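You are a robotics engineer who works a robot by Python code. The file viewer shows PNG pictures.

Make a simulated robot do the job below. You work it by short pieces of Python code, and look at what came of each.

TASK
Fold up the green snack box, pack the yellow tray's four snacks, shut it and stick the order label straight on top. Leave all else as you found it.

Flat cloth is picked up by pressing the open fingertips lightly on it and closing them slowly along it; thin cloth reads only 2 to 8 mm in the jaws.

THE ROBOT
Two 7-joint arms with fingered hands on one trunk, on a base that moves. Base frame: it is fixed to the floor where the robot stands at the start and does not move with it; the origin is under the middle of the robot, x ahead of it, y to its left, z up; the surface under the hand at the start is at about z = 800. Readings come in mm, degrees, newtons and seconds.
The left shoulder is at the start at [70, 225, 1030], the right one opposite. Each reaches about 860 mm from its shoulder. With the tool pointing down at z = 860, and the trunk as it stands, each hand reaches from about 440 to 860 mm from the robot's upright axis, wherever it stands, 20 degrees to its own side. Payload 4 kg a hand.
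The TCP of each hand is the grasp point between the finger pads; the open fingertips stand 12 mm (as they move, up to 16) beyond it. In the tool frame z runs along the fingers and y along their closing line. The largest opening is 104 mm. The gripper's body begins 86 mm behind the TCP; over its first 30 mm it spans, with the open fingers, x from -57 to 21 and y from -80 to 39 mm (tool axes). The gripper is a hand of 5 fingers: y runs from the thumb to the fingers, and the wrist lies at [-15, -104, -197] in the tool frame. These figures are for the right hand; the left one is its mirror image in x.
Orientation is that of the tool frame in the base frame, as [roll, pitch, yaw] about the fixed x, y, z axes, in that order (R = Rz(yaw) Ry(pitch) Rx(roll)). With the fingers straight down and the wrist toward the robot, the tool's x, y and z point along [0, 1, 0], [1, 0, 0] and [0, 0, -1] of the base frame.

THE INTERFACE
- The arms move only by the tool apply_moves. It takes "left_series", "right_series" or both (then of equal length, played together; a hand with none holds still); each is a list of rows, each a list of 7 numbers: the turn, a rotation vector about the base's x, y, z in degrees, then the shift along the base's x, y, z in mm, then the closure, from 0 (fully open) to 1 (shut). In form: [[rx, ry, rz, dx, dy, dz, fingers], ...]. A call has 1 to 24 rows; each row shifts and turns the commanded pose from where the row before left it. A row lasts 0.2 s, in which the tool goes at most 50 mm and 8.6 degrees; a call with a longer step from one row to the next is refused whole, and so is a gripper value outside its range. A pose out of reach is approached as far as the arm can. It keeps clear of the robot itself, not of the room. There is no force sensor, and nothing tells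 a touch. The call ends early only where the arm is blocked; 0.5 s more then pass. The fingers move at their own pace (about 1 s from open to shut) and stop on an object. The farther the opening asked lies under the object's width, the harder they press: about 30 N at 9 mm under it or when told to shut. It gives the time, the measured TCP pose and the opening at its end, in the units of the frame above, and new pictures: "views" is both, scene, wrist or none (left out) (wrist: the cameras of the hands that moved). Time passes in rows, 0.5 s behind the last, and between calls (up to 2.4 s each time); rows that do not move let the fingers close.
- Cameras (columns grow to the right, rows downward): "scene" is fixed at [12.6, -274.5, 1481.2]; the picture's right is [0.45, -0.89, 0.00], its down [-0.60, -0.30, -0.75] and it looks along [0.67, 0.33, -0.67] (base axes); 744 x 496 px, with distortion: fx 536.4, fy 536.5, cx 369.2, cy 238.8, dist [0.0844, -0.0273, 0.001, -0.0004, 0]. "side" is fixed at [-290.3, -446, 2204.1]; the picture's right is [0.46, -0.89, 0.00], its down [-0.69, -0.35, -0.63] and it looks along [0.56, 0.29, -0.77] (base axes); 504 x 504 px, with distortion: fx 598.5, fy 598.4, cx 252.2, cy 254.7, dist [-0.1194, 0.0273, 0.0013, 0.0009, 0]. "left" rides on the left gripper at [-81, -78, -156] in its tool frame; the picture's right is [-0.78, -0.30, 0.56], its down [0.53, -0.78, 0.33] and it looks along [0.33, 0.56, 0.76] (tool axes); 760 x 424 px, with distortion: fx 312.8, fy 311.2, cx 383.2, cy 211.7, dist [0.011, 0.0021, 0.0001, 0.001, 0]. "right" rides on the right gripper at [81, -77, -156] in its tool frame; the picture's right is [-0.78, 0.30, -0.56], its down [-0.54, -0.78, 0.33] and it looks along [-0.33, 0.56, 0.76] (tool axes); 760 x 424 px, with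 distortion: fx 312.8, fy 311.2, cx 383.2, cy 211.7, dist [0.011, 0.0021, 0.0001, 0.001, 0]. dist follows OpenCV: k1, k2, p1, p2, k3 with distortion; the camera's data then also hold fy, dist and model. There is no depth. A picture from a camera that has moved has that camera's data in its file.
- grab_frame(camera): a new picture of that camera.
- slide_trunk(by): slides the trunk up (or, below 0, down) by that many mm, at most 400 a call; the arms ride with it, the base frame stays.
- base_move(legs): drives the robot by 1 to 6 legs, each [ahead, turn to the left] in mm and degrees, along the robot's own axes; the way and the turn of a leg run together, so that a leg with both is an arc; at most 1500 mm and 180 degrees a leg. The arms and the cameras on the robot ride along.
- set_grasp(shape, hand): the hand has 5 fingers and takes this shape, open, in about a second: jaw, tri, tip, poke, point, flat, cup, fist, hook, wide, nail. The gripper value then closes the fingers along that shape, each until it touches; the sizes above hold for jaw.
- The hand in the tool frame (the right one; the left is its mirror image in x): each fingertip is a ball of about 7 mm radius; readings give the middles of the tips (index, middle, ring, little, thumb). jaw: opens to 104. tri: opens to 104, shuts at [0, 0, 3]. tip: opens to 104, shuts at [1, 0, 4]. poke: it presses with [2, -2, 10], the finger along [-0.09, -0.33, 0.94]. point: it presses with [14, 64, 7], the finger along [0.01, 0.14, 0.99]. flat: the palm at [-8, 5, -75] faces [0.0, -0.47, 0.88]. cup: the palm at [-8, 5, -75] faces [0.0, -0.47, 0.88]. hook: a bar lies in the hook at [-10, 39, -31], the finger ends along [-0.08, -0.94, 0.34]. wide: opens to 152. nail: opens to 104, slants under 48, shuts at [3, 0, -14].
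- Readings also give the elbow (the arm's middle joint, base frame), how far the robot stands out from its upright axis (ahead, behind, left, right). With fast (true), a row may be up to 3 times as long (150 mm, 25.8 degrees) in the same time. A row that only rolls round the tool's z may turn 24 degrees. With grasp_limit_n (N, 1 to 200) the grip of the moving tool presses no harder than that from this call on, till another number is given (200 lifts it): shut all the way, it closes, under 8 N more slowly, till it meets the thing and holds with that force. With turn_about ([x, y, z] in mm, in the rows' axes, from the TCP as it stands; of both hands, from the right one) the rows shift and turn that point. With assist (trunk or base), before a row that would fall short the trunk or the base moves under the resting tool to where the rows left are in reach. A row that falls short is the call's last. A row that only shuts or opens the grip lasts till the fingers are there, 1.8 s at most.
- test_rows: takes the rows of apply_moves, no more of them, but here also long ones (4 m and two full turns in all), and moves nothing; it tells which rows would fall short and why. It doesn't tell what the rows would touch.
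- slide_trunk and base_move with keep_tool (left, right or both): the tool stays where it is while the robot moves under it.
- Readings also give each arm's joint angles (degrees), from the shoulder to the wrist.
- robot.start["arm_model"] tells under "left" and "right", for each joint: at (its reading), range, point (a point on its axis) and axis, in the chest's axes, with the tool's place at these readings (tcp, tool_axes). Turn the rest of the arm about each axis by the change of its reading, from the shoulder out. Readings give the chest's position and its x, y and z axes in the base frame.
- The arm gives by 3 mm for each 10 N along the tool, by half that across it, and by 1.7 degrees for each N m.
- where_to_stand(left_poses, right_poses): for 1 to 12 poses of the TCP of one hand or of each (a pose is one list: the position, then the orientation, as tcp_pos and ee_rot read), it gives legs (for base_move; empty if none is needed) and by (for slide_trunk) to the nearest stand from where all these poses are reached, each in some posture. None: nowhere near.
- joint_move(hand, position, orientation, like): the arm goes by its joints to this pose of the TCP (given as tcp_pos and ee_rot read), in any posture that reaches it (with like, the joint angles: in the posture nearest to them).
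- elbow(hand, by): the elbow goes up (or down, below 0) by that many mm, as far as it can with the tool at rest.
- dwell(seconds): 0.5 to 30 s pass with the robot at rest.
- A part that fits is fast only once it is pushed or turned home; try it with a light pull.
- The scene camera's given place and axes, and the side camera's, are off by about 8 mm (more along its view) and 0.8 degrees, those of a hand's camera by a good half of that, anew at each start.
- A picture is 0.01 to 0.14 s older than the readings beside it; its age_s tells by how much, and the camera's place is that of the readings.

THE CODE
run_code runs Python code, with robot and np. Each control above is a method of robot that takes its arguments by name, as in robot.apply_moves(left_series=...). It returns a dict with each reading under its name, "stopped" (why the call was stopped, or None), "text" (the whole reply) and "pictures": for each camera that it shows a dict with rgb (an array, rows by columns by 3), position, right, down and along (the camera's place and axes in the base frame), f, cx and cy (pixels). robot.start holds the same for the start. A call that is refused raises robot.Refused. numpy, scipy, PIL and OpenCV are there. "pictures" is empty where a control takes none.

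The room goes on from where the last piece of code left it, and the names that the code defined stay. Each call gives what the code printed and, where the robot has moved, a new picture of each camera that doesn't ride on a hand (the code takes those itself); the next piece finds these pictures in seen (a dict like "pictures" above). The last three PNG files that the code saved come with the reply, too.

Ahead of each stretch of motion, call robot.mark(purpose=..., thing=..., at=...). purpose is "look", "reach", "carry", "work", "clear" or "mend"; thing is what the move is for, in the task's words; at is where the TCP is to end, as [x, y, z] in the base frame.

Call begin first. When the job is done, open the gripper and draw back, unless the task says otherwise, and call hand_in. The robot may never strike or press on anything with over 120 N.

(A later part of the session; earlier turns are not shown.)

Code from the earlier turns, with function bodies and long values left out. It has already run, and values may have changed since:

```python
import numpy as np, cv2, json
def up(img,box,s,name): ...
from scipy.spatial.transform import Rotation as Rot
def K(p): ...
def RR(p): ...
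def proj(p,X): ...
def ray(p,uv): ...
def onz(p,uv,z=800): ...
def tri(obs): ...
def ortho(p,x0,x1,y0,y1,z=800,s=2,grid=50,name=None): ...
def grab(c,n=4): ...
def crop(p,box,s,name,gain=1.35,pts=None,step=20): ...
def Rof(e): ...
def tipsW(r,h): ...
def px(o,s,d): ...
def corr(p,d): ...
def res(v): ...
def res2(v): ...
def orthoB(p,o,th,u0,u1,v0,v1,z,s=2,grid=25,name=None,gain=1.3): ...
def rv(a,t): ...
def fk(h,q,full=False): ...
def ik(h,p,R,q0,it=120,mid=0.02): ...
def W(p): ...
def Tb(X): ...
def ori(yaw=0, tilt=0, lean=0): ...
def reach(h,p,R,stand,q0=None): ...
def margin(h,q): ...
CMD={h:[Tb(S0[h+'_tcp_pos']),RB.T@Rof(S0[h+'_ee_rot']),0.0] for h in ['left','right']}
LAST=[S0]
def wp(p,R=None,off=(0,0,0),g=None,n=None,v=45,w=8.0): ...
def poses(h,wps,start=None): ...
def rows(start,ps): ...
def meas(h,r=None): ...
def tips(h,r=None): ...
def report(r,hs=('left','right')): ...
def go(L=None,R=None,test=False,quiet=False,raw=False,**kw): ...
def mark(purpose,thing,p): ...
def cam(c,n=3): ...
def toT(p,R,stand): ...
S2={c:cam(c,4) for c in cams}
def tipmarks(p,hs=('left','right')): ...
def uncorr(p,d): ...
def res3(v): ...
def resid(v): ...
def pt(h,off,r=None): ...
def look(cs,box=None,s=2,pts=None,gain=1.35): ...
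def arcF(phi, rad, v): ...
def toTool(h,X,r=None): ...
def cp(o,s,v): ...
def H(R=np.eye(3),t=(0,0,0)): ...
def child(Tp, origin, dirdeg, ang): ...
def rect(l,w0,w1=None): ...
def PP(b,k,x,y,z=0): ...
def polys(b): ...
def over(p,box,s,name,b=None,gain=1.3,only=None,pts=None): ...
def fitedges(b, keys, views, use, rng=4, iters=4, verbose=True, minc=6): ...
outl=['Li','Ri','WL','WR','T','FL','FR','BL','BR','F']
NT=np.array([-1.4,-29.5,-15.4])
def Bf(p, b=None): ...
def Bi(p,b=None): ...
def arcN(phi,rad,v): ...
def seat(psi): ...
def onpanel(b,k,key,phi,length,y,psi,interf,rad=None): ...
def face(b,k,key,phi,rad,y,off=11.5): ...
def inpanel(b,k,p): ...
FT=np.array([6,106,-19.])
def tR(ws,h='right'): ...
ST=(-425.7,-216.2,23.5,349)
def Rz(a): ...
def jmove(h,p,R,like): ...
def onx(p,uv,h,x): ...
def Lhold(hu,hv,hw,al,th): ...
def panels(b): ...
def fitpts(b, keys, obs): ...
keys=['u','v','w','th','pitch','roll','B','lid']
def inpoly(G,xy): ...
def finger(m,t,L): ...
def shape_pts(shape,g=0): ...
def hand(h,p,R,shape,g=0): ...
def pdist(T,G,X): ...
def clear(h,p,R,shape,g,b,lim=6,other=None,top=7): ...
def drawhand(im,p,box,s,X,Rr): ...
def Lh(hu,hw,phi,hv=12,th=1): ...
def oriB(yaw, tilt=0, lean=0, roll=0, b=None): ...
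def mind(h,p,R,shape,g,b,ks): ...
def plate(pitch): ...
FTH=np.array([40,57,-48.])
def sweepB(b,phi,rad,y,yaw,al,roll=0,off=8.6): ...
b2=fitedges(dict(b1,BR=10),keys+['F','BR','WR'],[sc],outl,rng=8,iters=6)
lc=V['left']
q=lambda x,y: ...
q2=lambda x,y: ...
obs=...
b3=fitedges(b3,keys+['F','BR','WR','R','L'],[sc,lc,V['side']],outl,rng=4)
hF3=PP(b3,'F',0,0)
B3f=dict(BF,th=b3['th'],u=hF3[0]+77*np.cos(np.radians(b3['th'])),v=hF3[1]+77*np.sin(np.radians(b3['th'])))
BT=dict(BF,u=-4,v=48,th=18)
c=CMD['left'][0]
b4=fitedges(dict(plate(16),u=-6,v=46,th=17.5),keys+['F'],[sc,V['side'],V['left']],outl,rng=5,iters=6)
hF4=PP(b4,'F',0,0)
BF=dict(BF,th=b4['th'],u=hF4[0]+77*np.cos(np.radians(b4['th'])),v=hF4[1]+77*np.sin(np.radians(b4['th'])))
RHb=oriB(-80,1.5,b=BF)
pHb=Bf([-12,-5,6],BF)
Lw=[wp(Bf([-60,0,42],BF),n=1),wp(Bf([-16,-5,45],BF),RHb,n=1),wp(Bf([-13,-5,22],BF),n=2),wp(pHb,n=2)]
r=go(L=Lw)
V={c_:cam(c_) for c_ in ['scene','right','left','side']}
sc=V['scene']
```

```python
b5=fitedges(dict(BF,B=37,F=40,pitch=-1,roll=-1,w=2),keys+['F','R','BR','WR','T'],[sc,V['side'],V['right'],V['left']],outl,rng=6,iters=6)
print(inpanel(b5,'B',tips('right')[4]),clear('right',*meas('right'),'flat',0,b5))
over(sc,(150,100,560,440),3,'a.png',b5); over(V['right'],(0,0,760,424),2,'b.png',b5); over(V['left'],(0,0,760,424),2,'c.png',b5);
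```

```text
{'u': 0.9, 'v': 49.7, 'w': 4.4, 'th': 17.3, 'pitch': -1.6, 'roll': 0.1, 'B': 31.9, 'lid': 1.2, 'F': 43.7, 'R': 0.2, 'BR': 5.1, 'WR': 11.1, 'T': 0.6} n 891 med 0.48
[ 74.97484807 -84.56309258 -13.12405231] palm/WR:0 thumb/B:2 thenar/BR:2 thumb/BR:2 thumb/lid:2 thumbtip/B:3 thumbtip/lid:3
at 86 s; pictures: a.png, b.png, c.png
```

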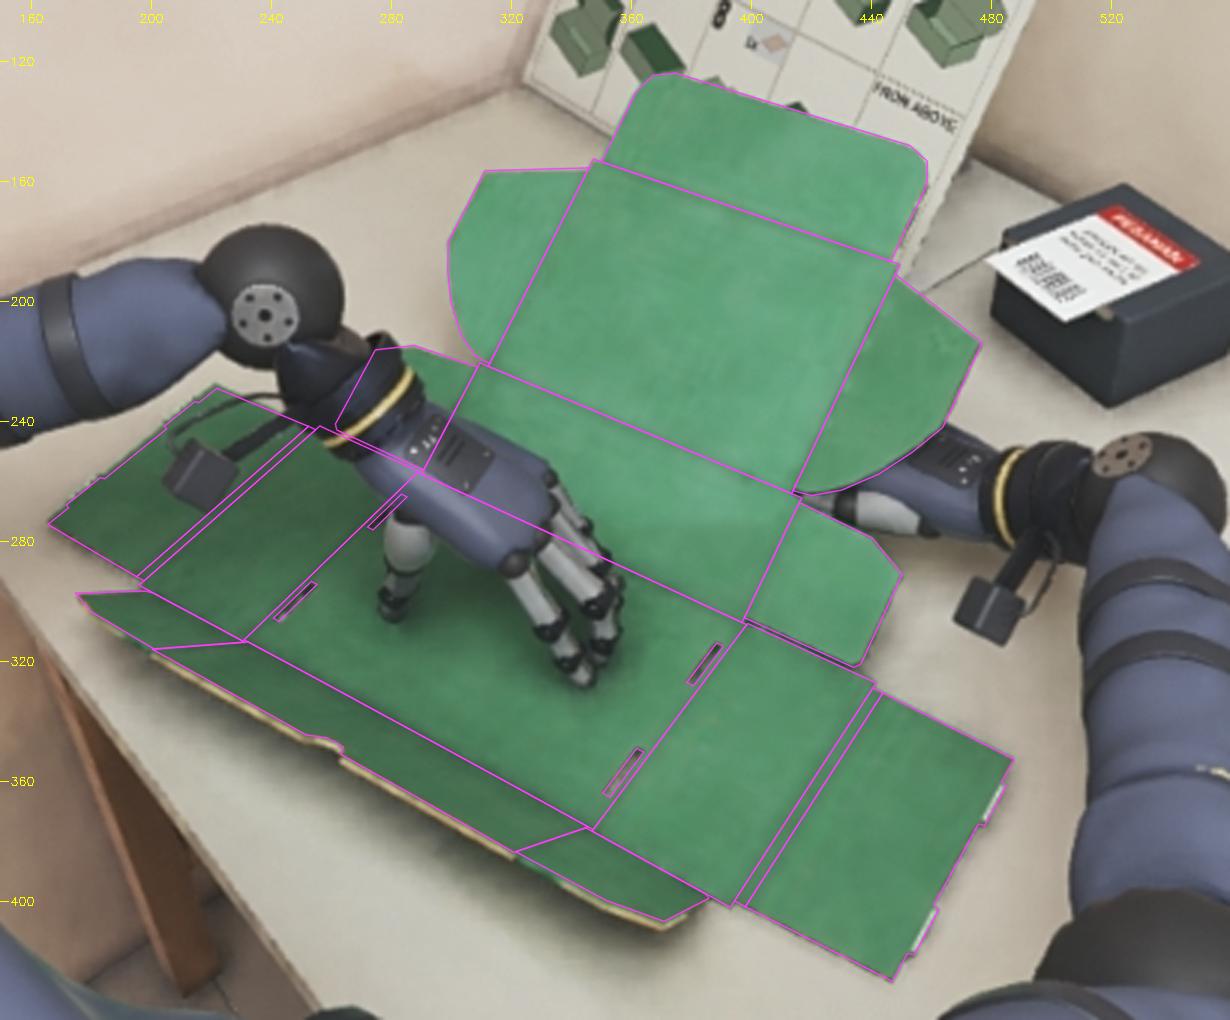

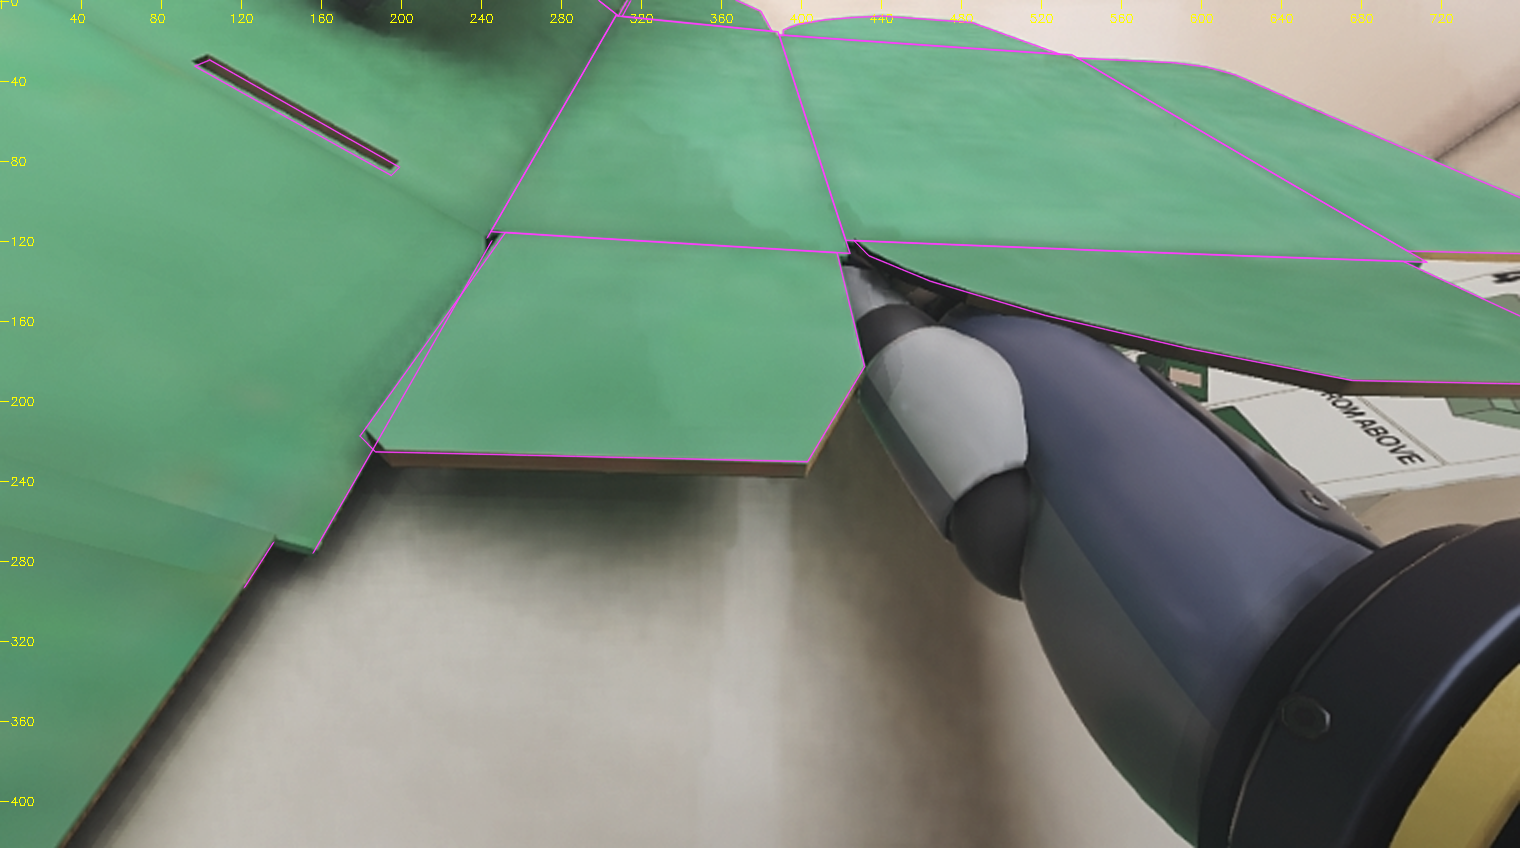

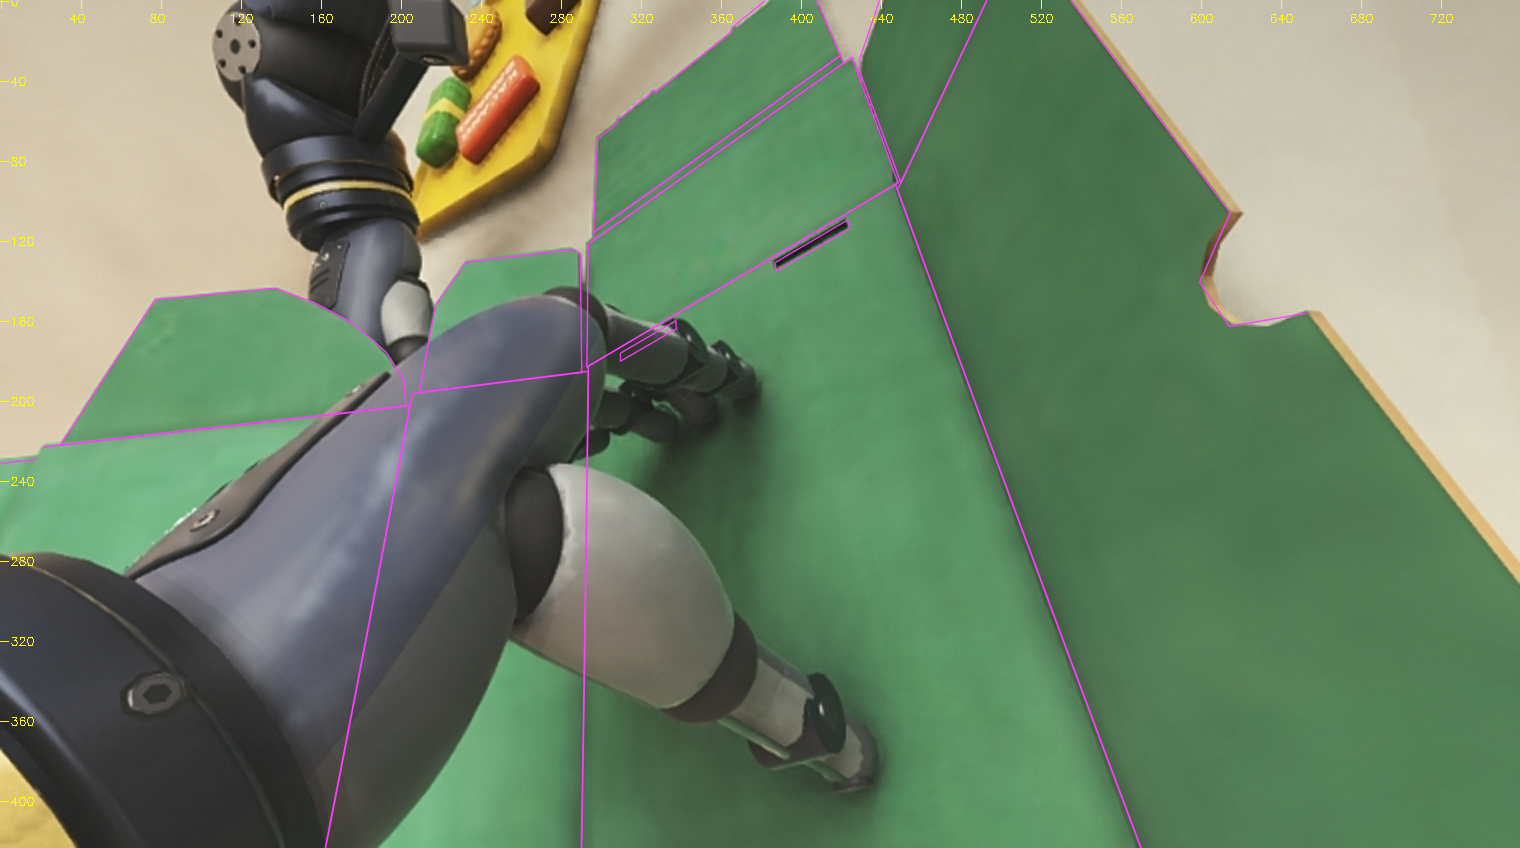

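```python
BX=dict(BF,u=b5['u'],v=b5['v'],th=b5['th'],w=0.6,F=44,B=33); 
def contactB(b,phi,rad,y,yaw,al,roll=0,ks=('B','lid'),lid=0):
    bb=dict(b,B=phi,lid=lid); R=oriB(yaw,al,roll=roll,b=b); T,G=panels(bb); n=T['B'][:3,2]
    p=PP(bb,'B',rad,y,-40)-R@FTH
    for i in range(6): p=p+n*mind('right',p,R,'flat',0,bb,ks)[0]
    return p,R
PIV=np.array([-3,0,3.])
pv=CMD['left'][0]+CMD['left'][1]@PIV; pv[2]-=6
print(Bi(pv))
plan=[(40,74,-86,80,21,0),(50,73,-85,81,21,0),(62,72,-82,83,21,0),(74,71,-78,85,20,3),(86,70,-74,87,20,10),(97,70,-70,88,20,17),(107,70,-68,88,20,23),(116,70,-66,88,20,28),(122,70,-66,88,20,31)]
Rp=[];Lp=[]; q=LAST[0]['right_joint angles']; ql=LAST[0]['left_joint angles']
for phi,rad,y,yaw,al,lam in plan:
    p,R=contactB(BX,phi,rad,y,yaw,al); Rl=Rz(BX['th'])@Rot.from_euler('y',-lam,degrees=True).as_matrix()@Rz(-BX['th'])@CMD['left'][1]; pl=pv-Rl@PIV
    Rp.append((p,R,0)); Lp.append((pl,Rl,0)); q,ep,er,_=reach('right',p,R,ST,q); ql,e2,_,_=reach('left',pl,Rl,ST,ql)
    bb=dict(BX,B=phi); print(phi,round(ep),round(e2),'R:',clear('right',p,R,'flat',0,bb,lim=4,top=4),'| L:',clear('left',pl+[0,0,12],Rl,'jaw',0,bb,lim=12,top=9))
```

```text
[-14.67590831  -4.63015824  -2.99897197]
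40 0 0 R: palm/WR:-8 thenar/BR:-2 thumb/B:0 thumb/BR:0 | L: thumbtip/base:-1 middletip/base:0 indextip/base:1 thumbtip/table:1 middletip/table:2 indextip/table:3 ringtip/base:4 ringtip/table:6
50 0 0 R: palm/WR:-3 thumbtip/B:0 thumb/B:0 thenar/BR:0 | L: thumbtip/base:-1 middletip/base:0 indextip/base:1 thumbtip/table:1 middletip/table:2 indextip/table:3 ringtip/base:4 ringtip/table:6
62 0 0 R: thumbtip/B:0 thumb/B:2 thenar/BR:2 thumb/BR:2 | L: thumbtip/base:-1 middletip/base:0 indextip/base:1 thumbtip/table:1 middletip/table:2 indextip/table:3 ringtip/base:4 ringtip/table:6
74 0 0 R: thumbtip/B:0 thumb/B:3 thumbtip/lid:3 | L: thumbtip/base:-2 thumbtip/table:0 indextip/base:1 middletip/base:1 indextip/table:4 middletip/table:4 ringtip/base:6 ringtip/table:9
86 0 0 R: thumbtip/B:0 thumb/B:4 thumbtip/lid:4 | L: thumbtip/base:-3 thumbtip/table:0 indextip/base:2 middletip/base:4 indextip/table:5 middletip/table:7 ringtip/base:11
97 0 0 R: thumbtip/B:0 thumbtip/lid:3 | L: thumbtip/base:-4 thumbtip/table:-1 indextip/base:3 indextip/table:5 middletip/base:7 middletip/table:9
107 0 0 R: thumbtip/B:0 thumbtip/lid:3 | L: thumbtip/base:-4 thumbtip/table:-2 indextip/base:4 indextip/table:6 middletip/base:9 middletip/table:12
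116 0 0 R: thumbtip/B:0 thumbtip/lid:3 | L: thumbtip/base:-5 thumbtip/table:-3 indextip/base:4 indextip/table:7 middletip/base:11
122 0 0 R: thumbtip/B:0 thumbtip/lid:2 thumb/B:4 | L: thumbtip/base:-5 thumbtip/table:-3 indextip/base:5 palm/lid:7 indextip/table:7 little/lid:8 littletip/B:10 littletip/lid:10
at 86 s; pictures: none, as the robot has not moved
```

```python
R0=CMD['left'][1]; Lp=[]
for (phi,rad,y,yaw,al,lam) in plan:
    best=None
    for s in (1,-1):
        Rl=R0@Rot.from_euler('y',s*lam,degrees=True).as_matrix()
        if best is None or Bi(Rl@[0,0,-100])[0]<Bi(best@[0,0,-100])[0]: best=Rl
    Lp.append((pv-best@PIV,best,0))
print(clear('left',Lp[-1][0]+[0,0,12],Lp[-1][1],'jaw',0,dict(BX,B=122),lim=12,top=9))
Lp=[Lp[0]]+Lp; Rp2=[tuple(CMD['right'])]+Rp
r=go(Lp,Rp2,test=True,raw=True); assert 'every row' in r['text']
mark('work','green snack box back wall',Rp2[-1][0])
r=go(Lp,Rp2,raw=True)
V={c_:cam(c_) for c_ in ['scene','right','left','side']}; sc=V['scene']
over(sc,(100,30,560,440),3,'a.png',dict(BX,B=118)); over(V['right'],(0,0,760,424),2,'b.png',dict(BX,B=118));
```

```text
indextip/base:-1 thumbtip/base:0 indextip/table:2 thumbtip/table:2 palm/lid:6 middletip/base:7 little/lid:8 littletip/B:10 littletip/lid:10
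10 rows; every row is in reach
left fingertips at the last pose, as now bent (base frame): [[482.0, 11.0, 800.0], [496.0, 12.0, 808.0], [509.0, 12.0, 818.0], [512.0, 16.0, 844.0], [477.0, 130.0, 801.0]]
right fingertips at the last pose, as now bent (base frame): [[572.0, 40.0, 854.0], [596.0, 50.0, 857.0], [617.0, 38.0, 859.0], [635.0, 9.0, 862.0], [537.0, 2.0, 867.0]]
t88.7 left tcp [-12.7  40.4  11.2] err [-1.8 -1.  10.1] rot [-0.  -0.4 -0.1] w 94.5 q [36, 43, -58, 119, 43, -51, -31] elb [-391.  279.  150.] chest 1149.4
    tips [[11.8, -14.4, 9.2], [24.5, -6.5, 14.9], [-38.6, 94.1, 9.5]] tool [[-4.8, 59.9, 1.5], [10.9, 58.8, 4.4], [1.3, -59.6, 0.7]]
t88.7 right tcp [115.2 -24.5   5.1] err [-0.8 -0.4  3.1] rot [ 0.3  0.2 -0.3] w 0.0 q [44, 26, -47, 75, 95, -60, -62] elb [ -17. -423.  141.] chest 1149.4
    tips [[84.4, 49.3, 56.8], [101.4, 68.2, 59.3], [65.8, -0.6, 69.2]] tool [[10.8, 92.2, -21.0], [-10.6, 106.1, -18.6], [41.6, 55.8, -47.6]]
at 94 s; pictures: scene, side, a.png, b.png
```

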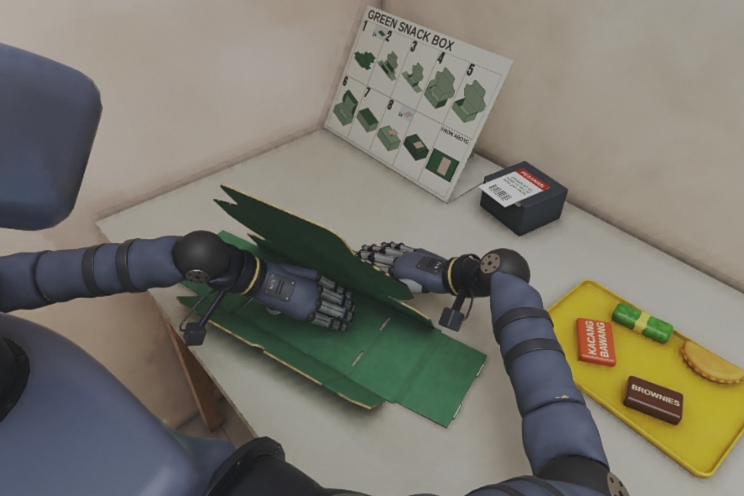

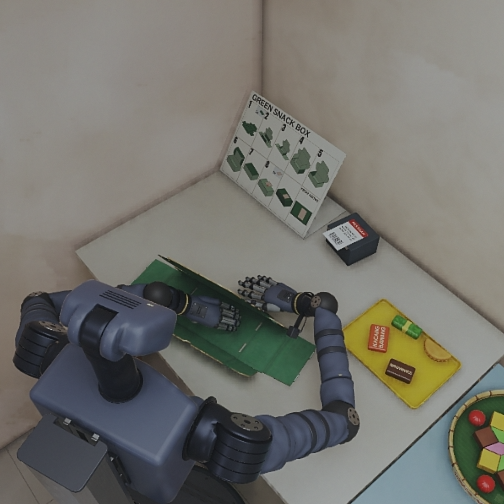

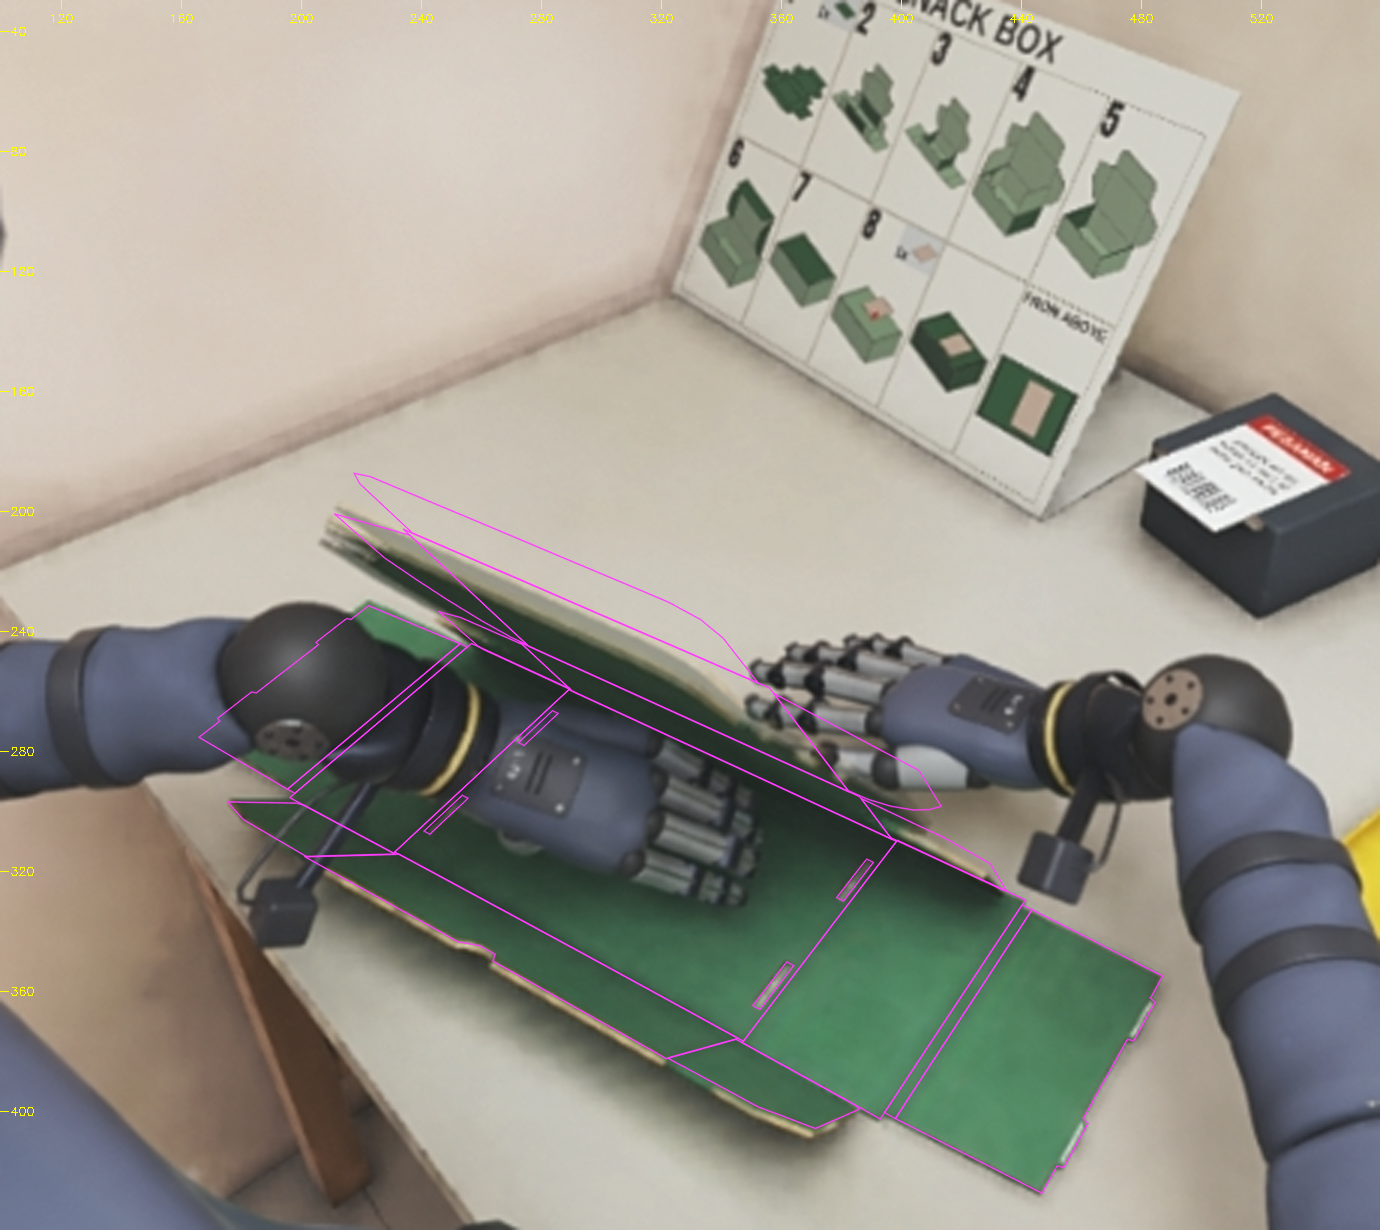

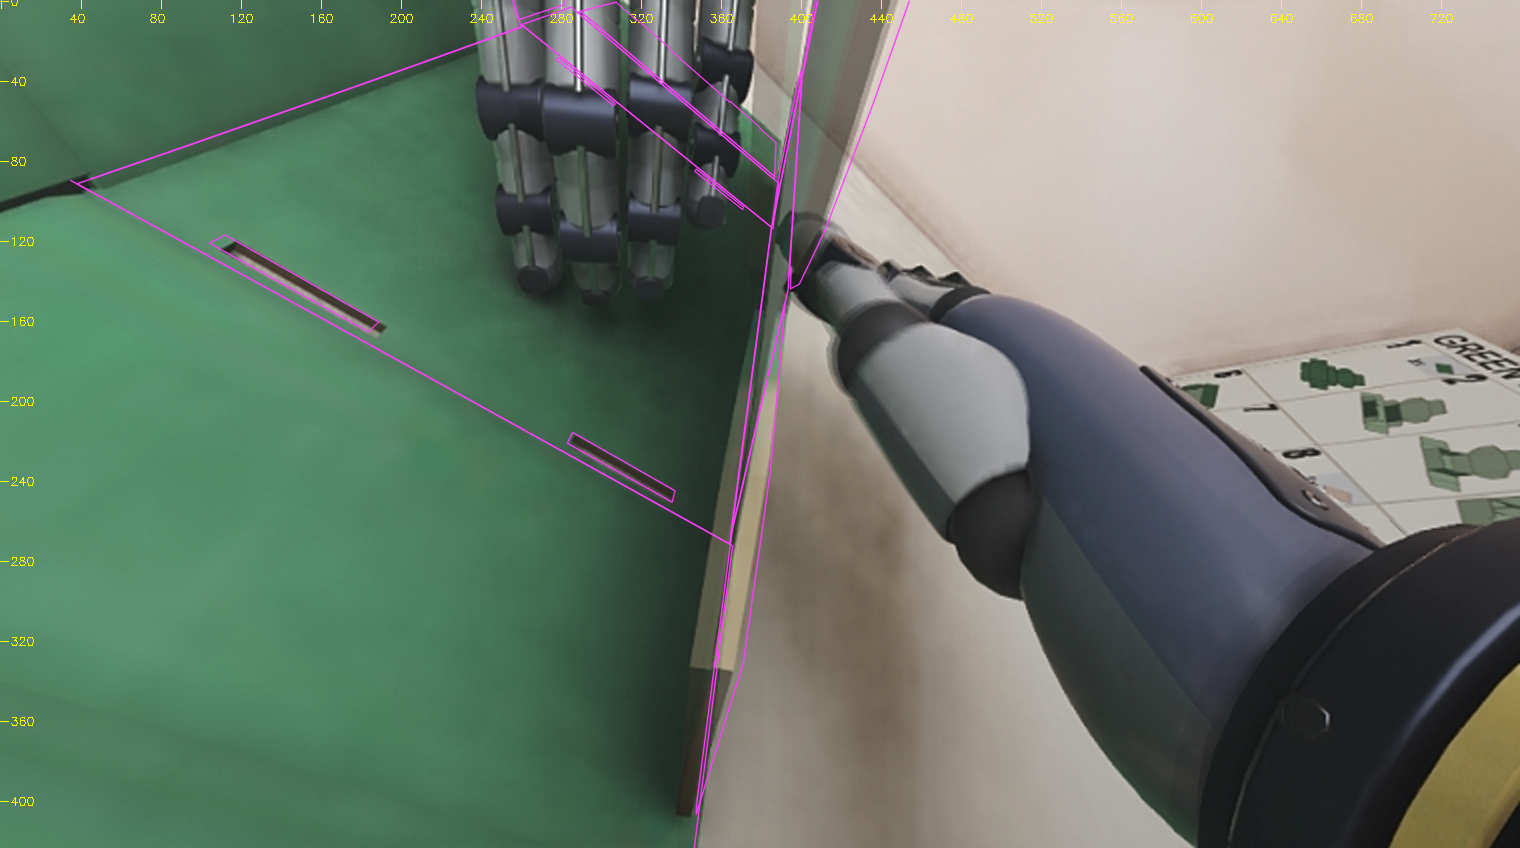

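```python
import inspect
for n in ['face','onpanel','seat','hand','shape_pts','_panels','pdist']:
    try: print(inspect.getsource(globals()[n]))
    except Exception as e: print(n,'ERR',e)
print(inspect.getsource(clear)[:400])
print(NT,FTH,FT,PIV,keys,outl)
S=look(['scene','side','right'],box={'scene':(130,90,600,420),'side':(100,120,400,380)})
```

```text
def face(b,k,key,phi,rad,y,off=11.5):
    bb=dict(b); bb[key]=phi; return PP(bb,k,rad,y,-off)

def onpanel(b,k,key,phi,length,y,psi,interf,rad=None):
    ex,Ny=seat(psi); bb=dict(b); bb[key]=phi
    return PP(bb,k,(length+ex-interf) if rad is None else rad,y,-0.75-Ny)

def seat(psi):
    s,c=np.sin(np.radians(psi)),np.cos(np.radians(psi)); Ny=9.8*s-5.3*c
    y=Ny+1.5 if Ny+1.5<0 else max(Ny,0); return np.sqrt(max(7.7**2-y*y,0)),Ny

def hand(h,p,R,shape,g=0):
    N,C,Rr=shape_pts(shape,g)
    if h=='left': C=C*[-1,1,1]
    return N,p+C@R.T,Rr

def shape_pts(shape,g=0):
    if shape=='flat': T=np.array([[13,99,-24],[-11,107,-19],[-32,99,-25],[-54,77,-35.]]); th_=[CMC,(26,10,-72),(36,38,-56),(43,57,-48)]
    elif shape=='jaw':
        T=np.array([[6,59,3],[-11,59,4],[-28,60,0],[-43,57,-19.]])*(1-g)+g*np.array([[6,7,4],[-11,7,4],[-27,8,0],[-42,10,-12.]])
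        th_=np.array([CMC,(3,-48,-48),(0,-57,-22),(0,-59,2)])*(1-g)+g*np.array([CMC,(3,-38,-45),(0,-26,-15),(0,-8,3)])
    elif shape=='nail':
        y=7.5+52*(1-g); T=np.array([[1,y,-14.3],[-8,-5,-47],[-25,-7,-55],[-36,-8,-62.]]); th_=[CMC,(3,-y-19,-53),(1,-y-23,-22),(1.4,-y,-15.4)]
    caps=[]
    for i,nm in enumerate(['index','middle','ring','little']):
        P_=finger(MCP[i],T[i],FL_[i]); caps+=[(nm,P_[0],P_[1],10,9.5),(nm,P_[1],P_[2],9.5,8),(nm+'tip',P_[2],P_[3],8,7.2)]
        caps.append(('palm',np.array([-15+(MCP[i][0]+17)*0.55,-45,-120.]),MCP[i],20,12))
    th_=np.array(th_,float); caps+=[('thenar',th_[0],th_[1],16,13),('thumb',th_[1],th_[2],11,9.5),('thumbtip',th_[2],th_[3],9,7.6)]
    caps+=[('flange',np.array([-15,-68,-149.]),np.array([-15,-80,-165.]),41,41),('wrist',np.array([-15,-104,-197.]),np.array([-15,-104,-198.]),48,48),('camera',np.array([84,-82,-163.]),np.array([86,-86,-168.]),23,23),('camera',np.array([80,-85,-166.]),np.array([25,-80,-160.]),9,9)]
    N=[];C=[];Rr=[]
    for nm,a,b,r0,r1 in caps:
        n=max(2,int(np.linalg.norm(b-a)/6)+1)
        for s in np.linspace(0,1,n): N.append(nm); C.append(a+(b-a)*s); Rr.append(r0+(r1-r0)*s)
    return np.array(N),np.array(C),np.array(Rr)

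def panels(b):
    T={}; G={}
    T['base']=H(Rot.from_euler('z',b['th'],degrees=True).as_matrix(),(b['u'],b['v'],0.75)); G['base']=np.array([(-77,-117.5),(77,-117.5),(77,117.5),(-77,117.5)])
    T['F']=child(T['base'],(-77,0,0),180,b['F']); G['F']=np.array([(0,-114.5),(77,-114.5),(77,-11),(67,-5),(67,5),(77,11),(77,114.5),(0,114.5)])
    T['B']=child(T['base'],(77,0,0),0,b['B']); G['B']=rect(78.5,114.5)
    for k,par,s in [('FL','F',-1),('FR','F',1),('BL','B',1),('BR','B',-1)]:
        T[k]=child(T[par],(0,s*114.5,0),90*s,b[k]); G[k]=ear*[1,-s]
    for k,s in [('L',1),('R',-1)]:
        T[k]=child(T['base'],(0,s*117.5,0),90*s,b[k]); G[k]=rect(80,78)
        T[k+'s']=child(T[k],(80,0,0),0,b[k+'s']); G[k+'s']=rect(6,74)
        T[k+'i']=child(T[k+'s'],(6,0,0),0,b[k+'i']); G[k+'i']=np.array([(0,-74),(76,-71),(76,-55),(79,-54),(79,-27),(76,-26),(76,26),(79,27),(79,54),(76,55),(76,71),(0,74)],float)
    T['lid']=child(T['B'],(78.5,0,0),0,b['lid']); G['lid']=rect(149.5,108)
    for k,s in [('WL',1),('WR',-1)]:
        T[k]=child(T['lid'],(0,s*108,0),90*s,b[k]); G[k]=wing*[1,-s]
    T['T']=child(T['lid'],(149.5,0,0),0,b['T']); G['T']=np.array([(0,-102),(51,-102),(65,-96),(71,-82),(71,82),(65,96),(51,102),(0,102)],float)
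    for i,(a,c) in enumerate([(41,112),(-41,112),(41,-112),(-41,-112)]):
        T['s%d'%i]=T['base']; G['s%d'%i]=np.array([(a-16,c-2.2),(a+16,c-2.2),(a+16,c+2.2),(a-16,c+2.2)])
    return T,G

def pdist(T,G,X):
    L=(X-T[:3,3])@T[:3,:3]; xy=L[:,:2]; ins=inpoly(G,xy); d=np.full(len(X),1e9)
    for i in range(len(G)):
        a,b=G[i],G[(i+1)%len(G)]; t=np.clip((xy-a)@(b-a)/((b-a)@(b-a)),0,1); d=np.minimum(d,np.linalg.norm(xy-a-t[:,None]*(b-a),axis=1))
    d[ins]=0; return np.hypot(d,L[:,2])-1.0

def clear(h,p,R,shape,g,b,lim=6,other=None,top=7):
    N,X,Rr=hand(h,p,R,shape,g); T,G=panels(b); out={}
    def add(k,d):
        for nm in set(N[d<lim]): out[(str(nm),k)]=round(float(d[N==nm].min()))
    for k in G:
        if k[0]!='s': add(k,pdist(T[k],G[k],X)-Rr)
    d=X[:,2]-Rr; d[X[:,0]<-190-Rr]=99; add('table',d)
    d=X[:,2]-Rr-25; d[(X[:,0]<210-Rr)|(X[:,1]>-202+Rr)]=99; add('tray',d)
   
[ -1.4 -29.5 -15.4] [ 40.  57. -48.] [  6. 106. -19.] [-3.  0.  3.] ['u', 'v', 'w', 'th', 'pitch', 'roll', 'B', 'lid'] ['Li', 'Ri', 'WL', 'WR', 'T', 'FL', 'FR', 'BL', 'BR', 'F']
at 100 s; pictures: v0.png, v1.png, v2.png
```

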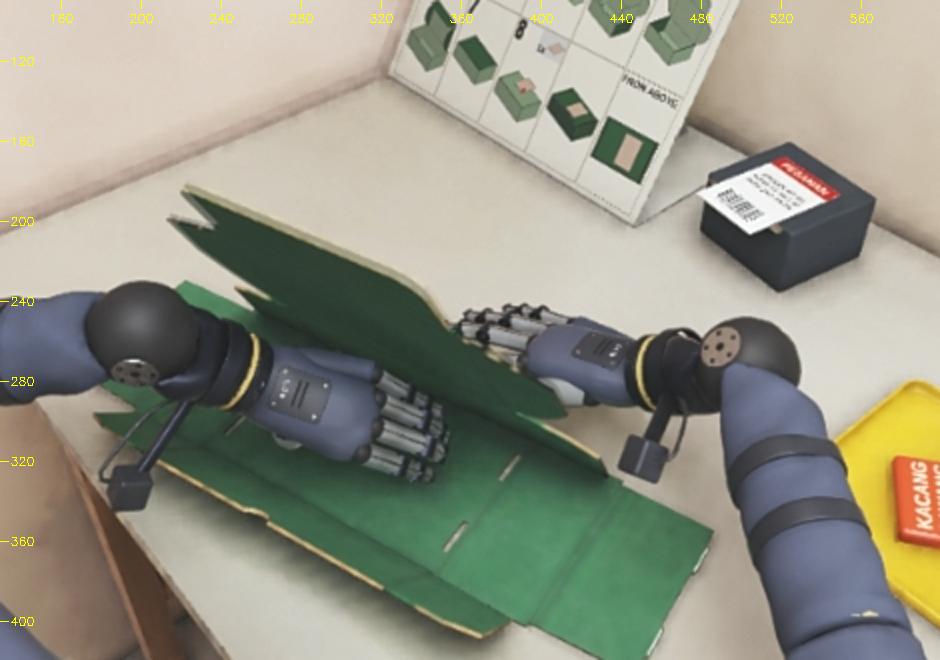

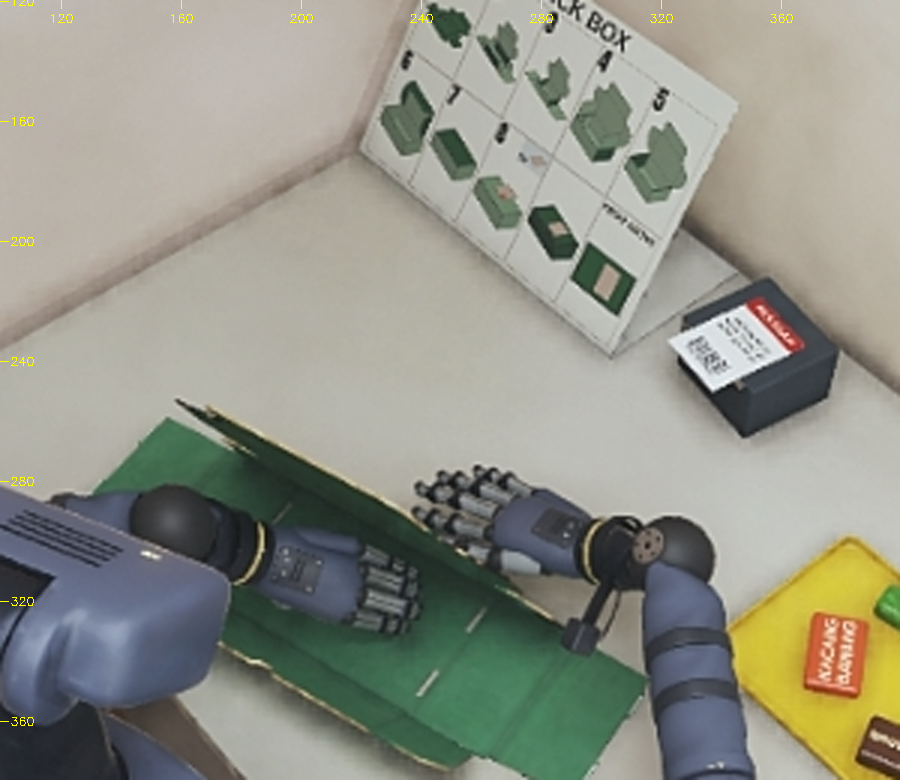

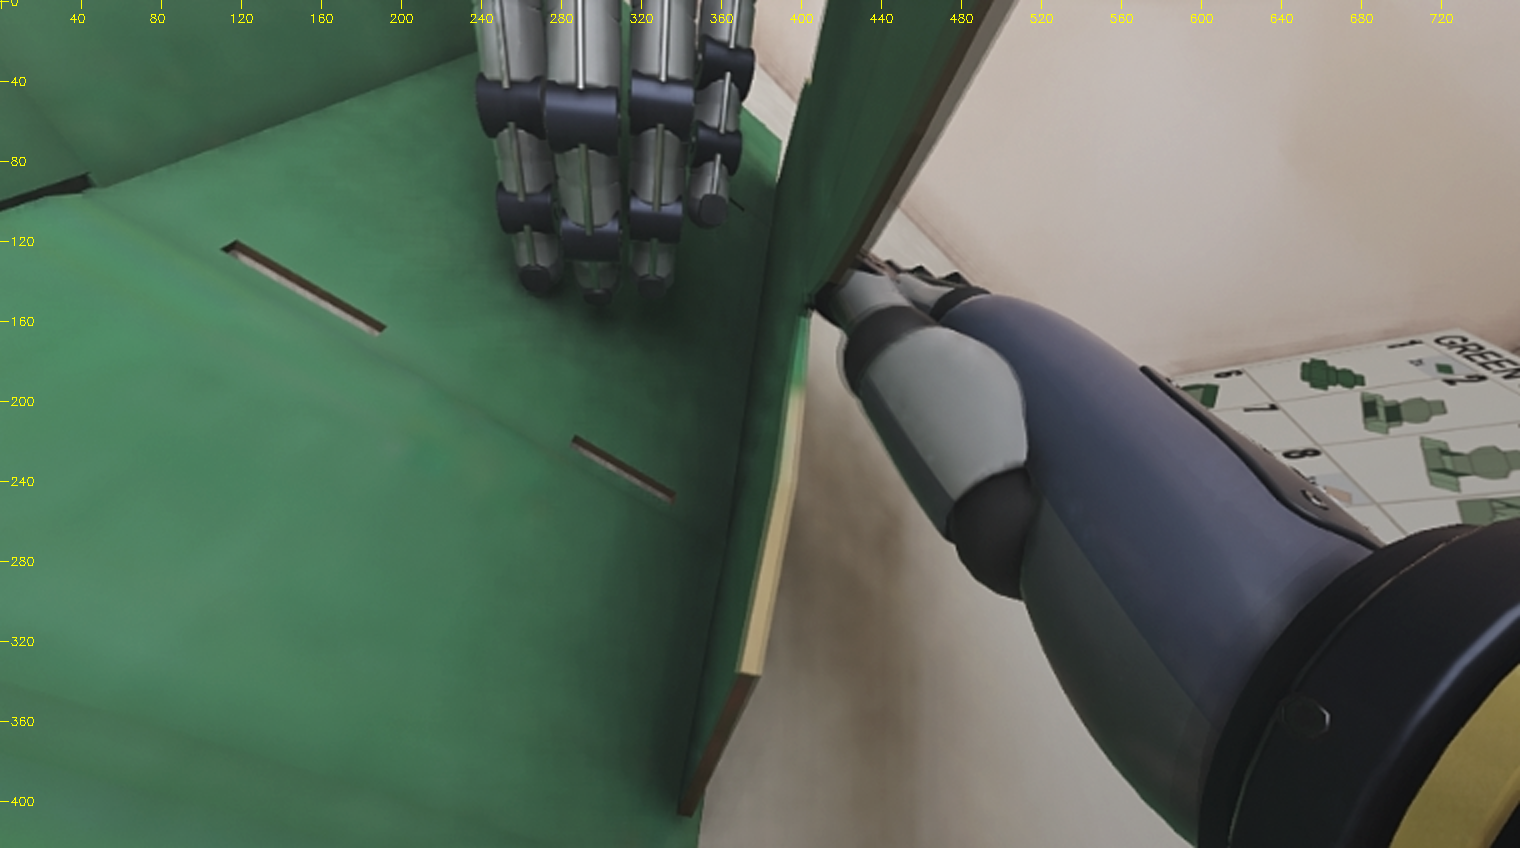

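```python
b=dict(BX,B=115)
for B0 in (105,112,120):
    b1=fitedges(dict(BX,B=B0),['u','v','th','B','lid','F'],[S['scene'],S['side']],outl,rng=6)
b1=fitedges(b1,['u','v','th','B','lid','F'],[S['scene'],S['side']],outl,rng=3)
over(S['scene'],(130,150,560,440),3,'v0.png',b1)
over(S['right'],(0,0,760,424),2,'v1.png',b1,gain=1.1)
over(S['side'],(120,230,360,420),4,'v2.png',b1)
```

```text
{'u': 1.0, 'v': 50.8, 'th': 16.9, 'B': 110.0, 'lid': -8.2, 'F': 44.3} n 422 med 0.51
{'u': 1.1, 'v': 50.7, 'th': 16.9, 'B': 111.0, 'lid': 7.6, 'F': 44.3} n 663 med 0.81
{'u': 0.8, 'v': 50.7, 'th': 17.0, 'B': 120.4, 'lid': 0.4, 'F': 44.4} n 522 med 0.52
{'u': 0.9, 'v': 50.7, 'th': 17.0, 'B': 120.9, 'lid': -0.5, 'F': 44.4} n 439 med 0.33
at 100 s; pictures: v0.png, v1.png, v2.png
```

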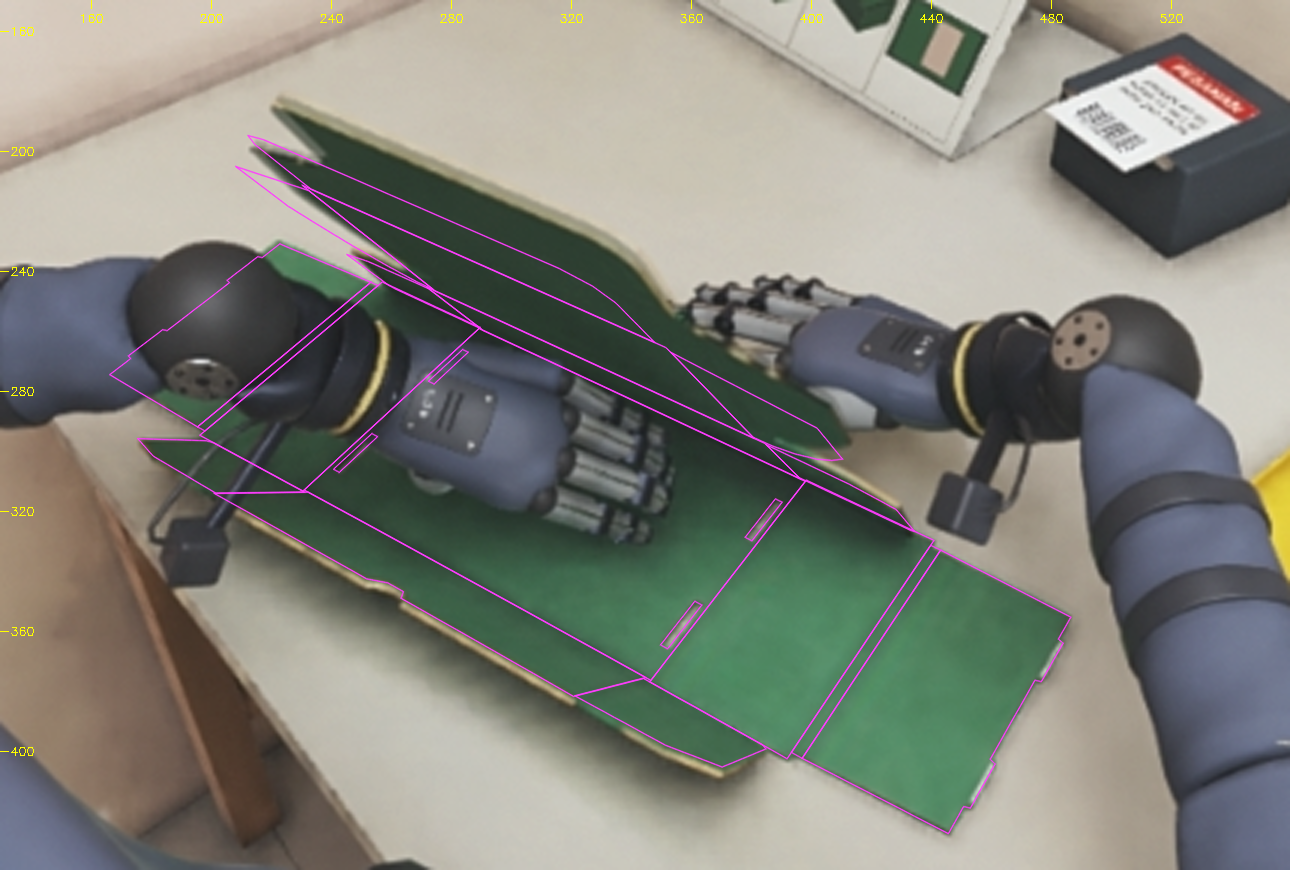

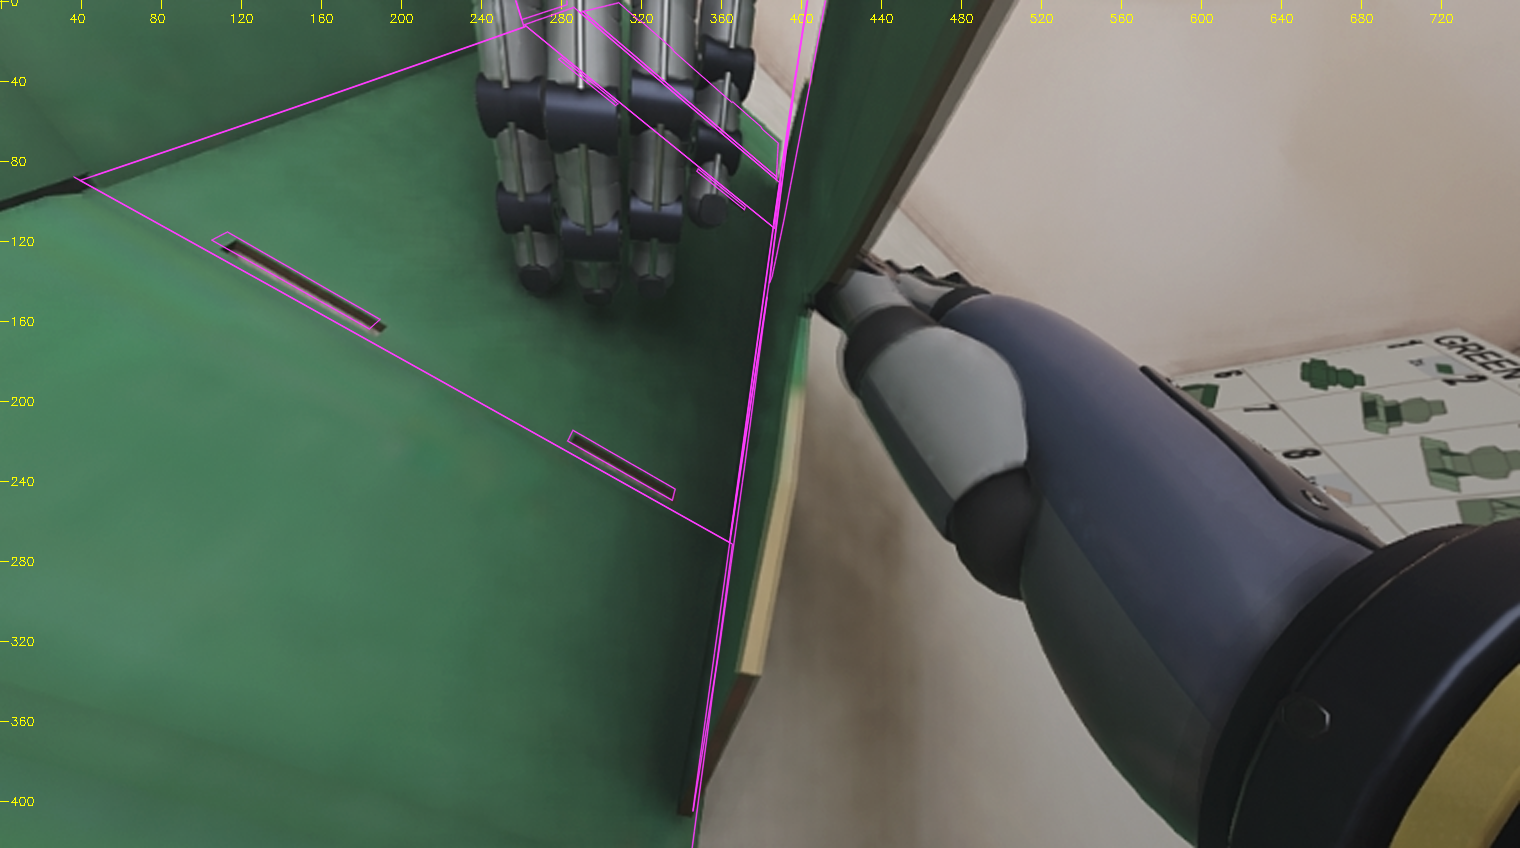

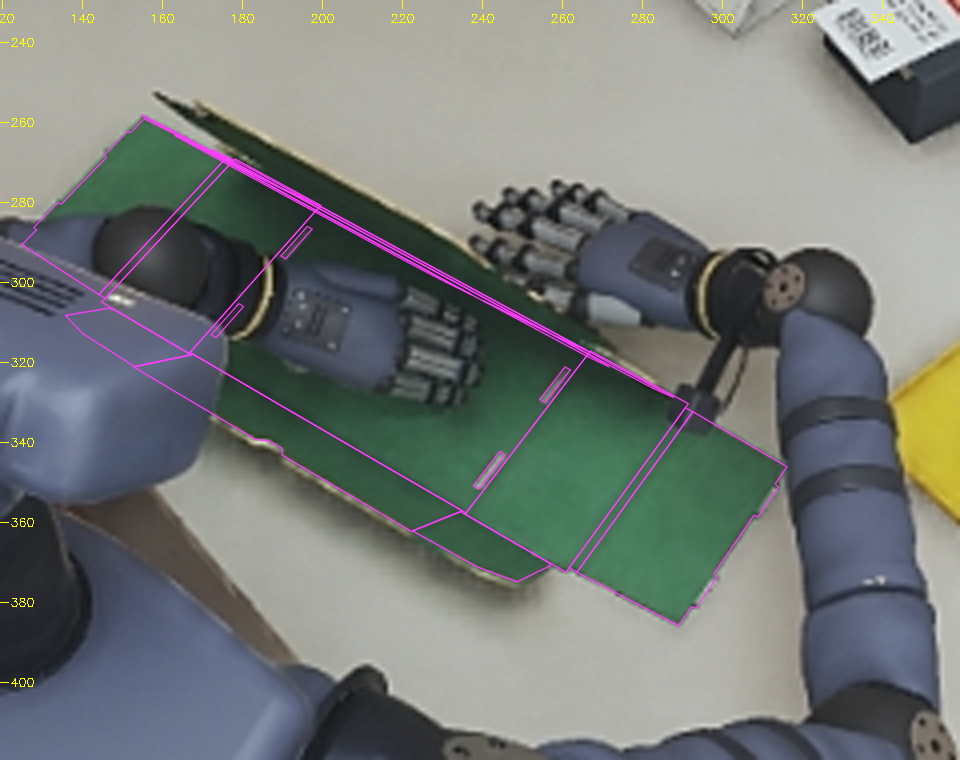

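```python
b2=fitedges(dict(b1,B=121,lid=-11),['B','lid','WL','WR','T'],[S['scene'],S['side']],['WL','WR','T','BL','BR'],rng=3)
over(S['scene'],(130,150,560,440),3,'v0.png',b2)
over(S['side'],(120,230,360,420),4,'v2.png',b2)
pl,Rl=meas('left'); print('L',clear('left',pl,Rl,'jaw',0,b2,lim=25))
pr,Rr_=meas('right'); print('R',clear('right',pr,Rr_,'flat',0,b2,lim=25))
report(LAST[0])
```

```text
{'B': 119.7, 'lid': -6.8, 'WL': -1.0, 'WR': 4.8, 'T': 187.9} n 254 med 0.51
L thumbtip/base:-2 indextip/base:-2 thumbtip/table:0 indextip/table:0 middletip/base:6 middletip/table:8 index/base:11
R thumbtip/B:-2 thumbtip/lid:-1 thumb/B:2 thumb/lid:4 thenar/BR:9 thumb/BR:9 thumb/WR:9
t88.7 left tcp [-12.7  40.4  11.2] err [-1.8 -1.  10.1] rot [-0.  -0.4 -0.1] w 94.5 q [36, 43, -58, 119, 43, -51, -31] elb [-391.  279.  150.] chest 1149.4
    tips [[11.8, -14.4, 9.2], [24.5, -6.5, 14.9], [-38.6, 94.1, 9.5]] tool [[-4.8, 59.9, 1.5], [10.9, 58.8, 4.4], [1.3, -59.6, 0.7]]
t88.7 right tcp [115.2 -24.5   5.1] err [-0.8 -0.4  3.1] rot [ 0.3  0.2 -0.3] w 0.0 q [44, 26, -47, 75, 95, -60, -62] elb [ -17. -423.  141.] chest 1149.4
    tips [[84.4, 49.3, 56.8], [101.4, 68.2, 59.3], [65.8, -0.6, 69.2]] tool [[10.8, 92.2, -21.0], [-10.6, 106.1, -18.6], [41.6, 55.8, -47.6]]
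at 100 s; pictures: v0.png, v2.png
```

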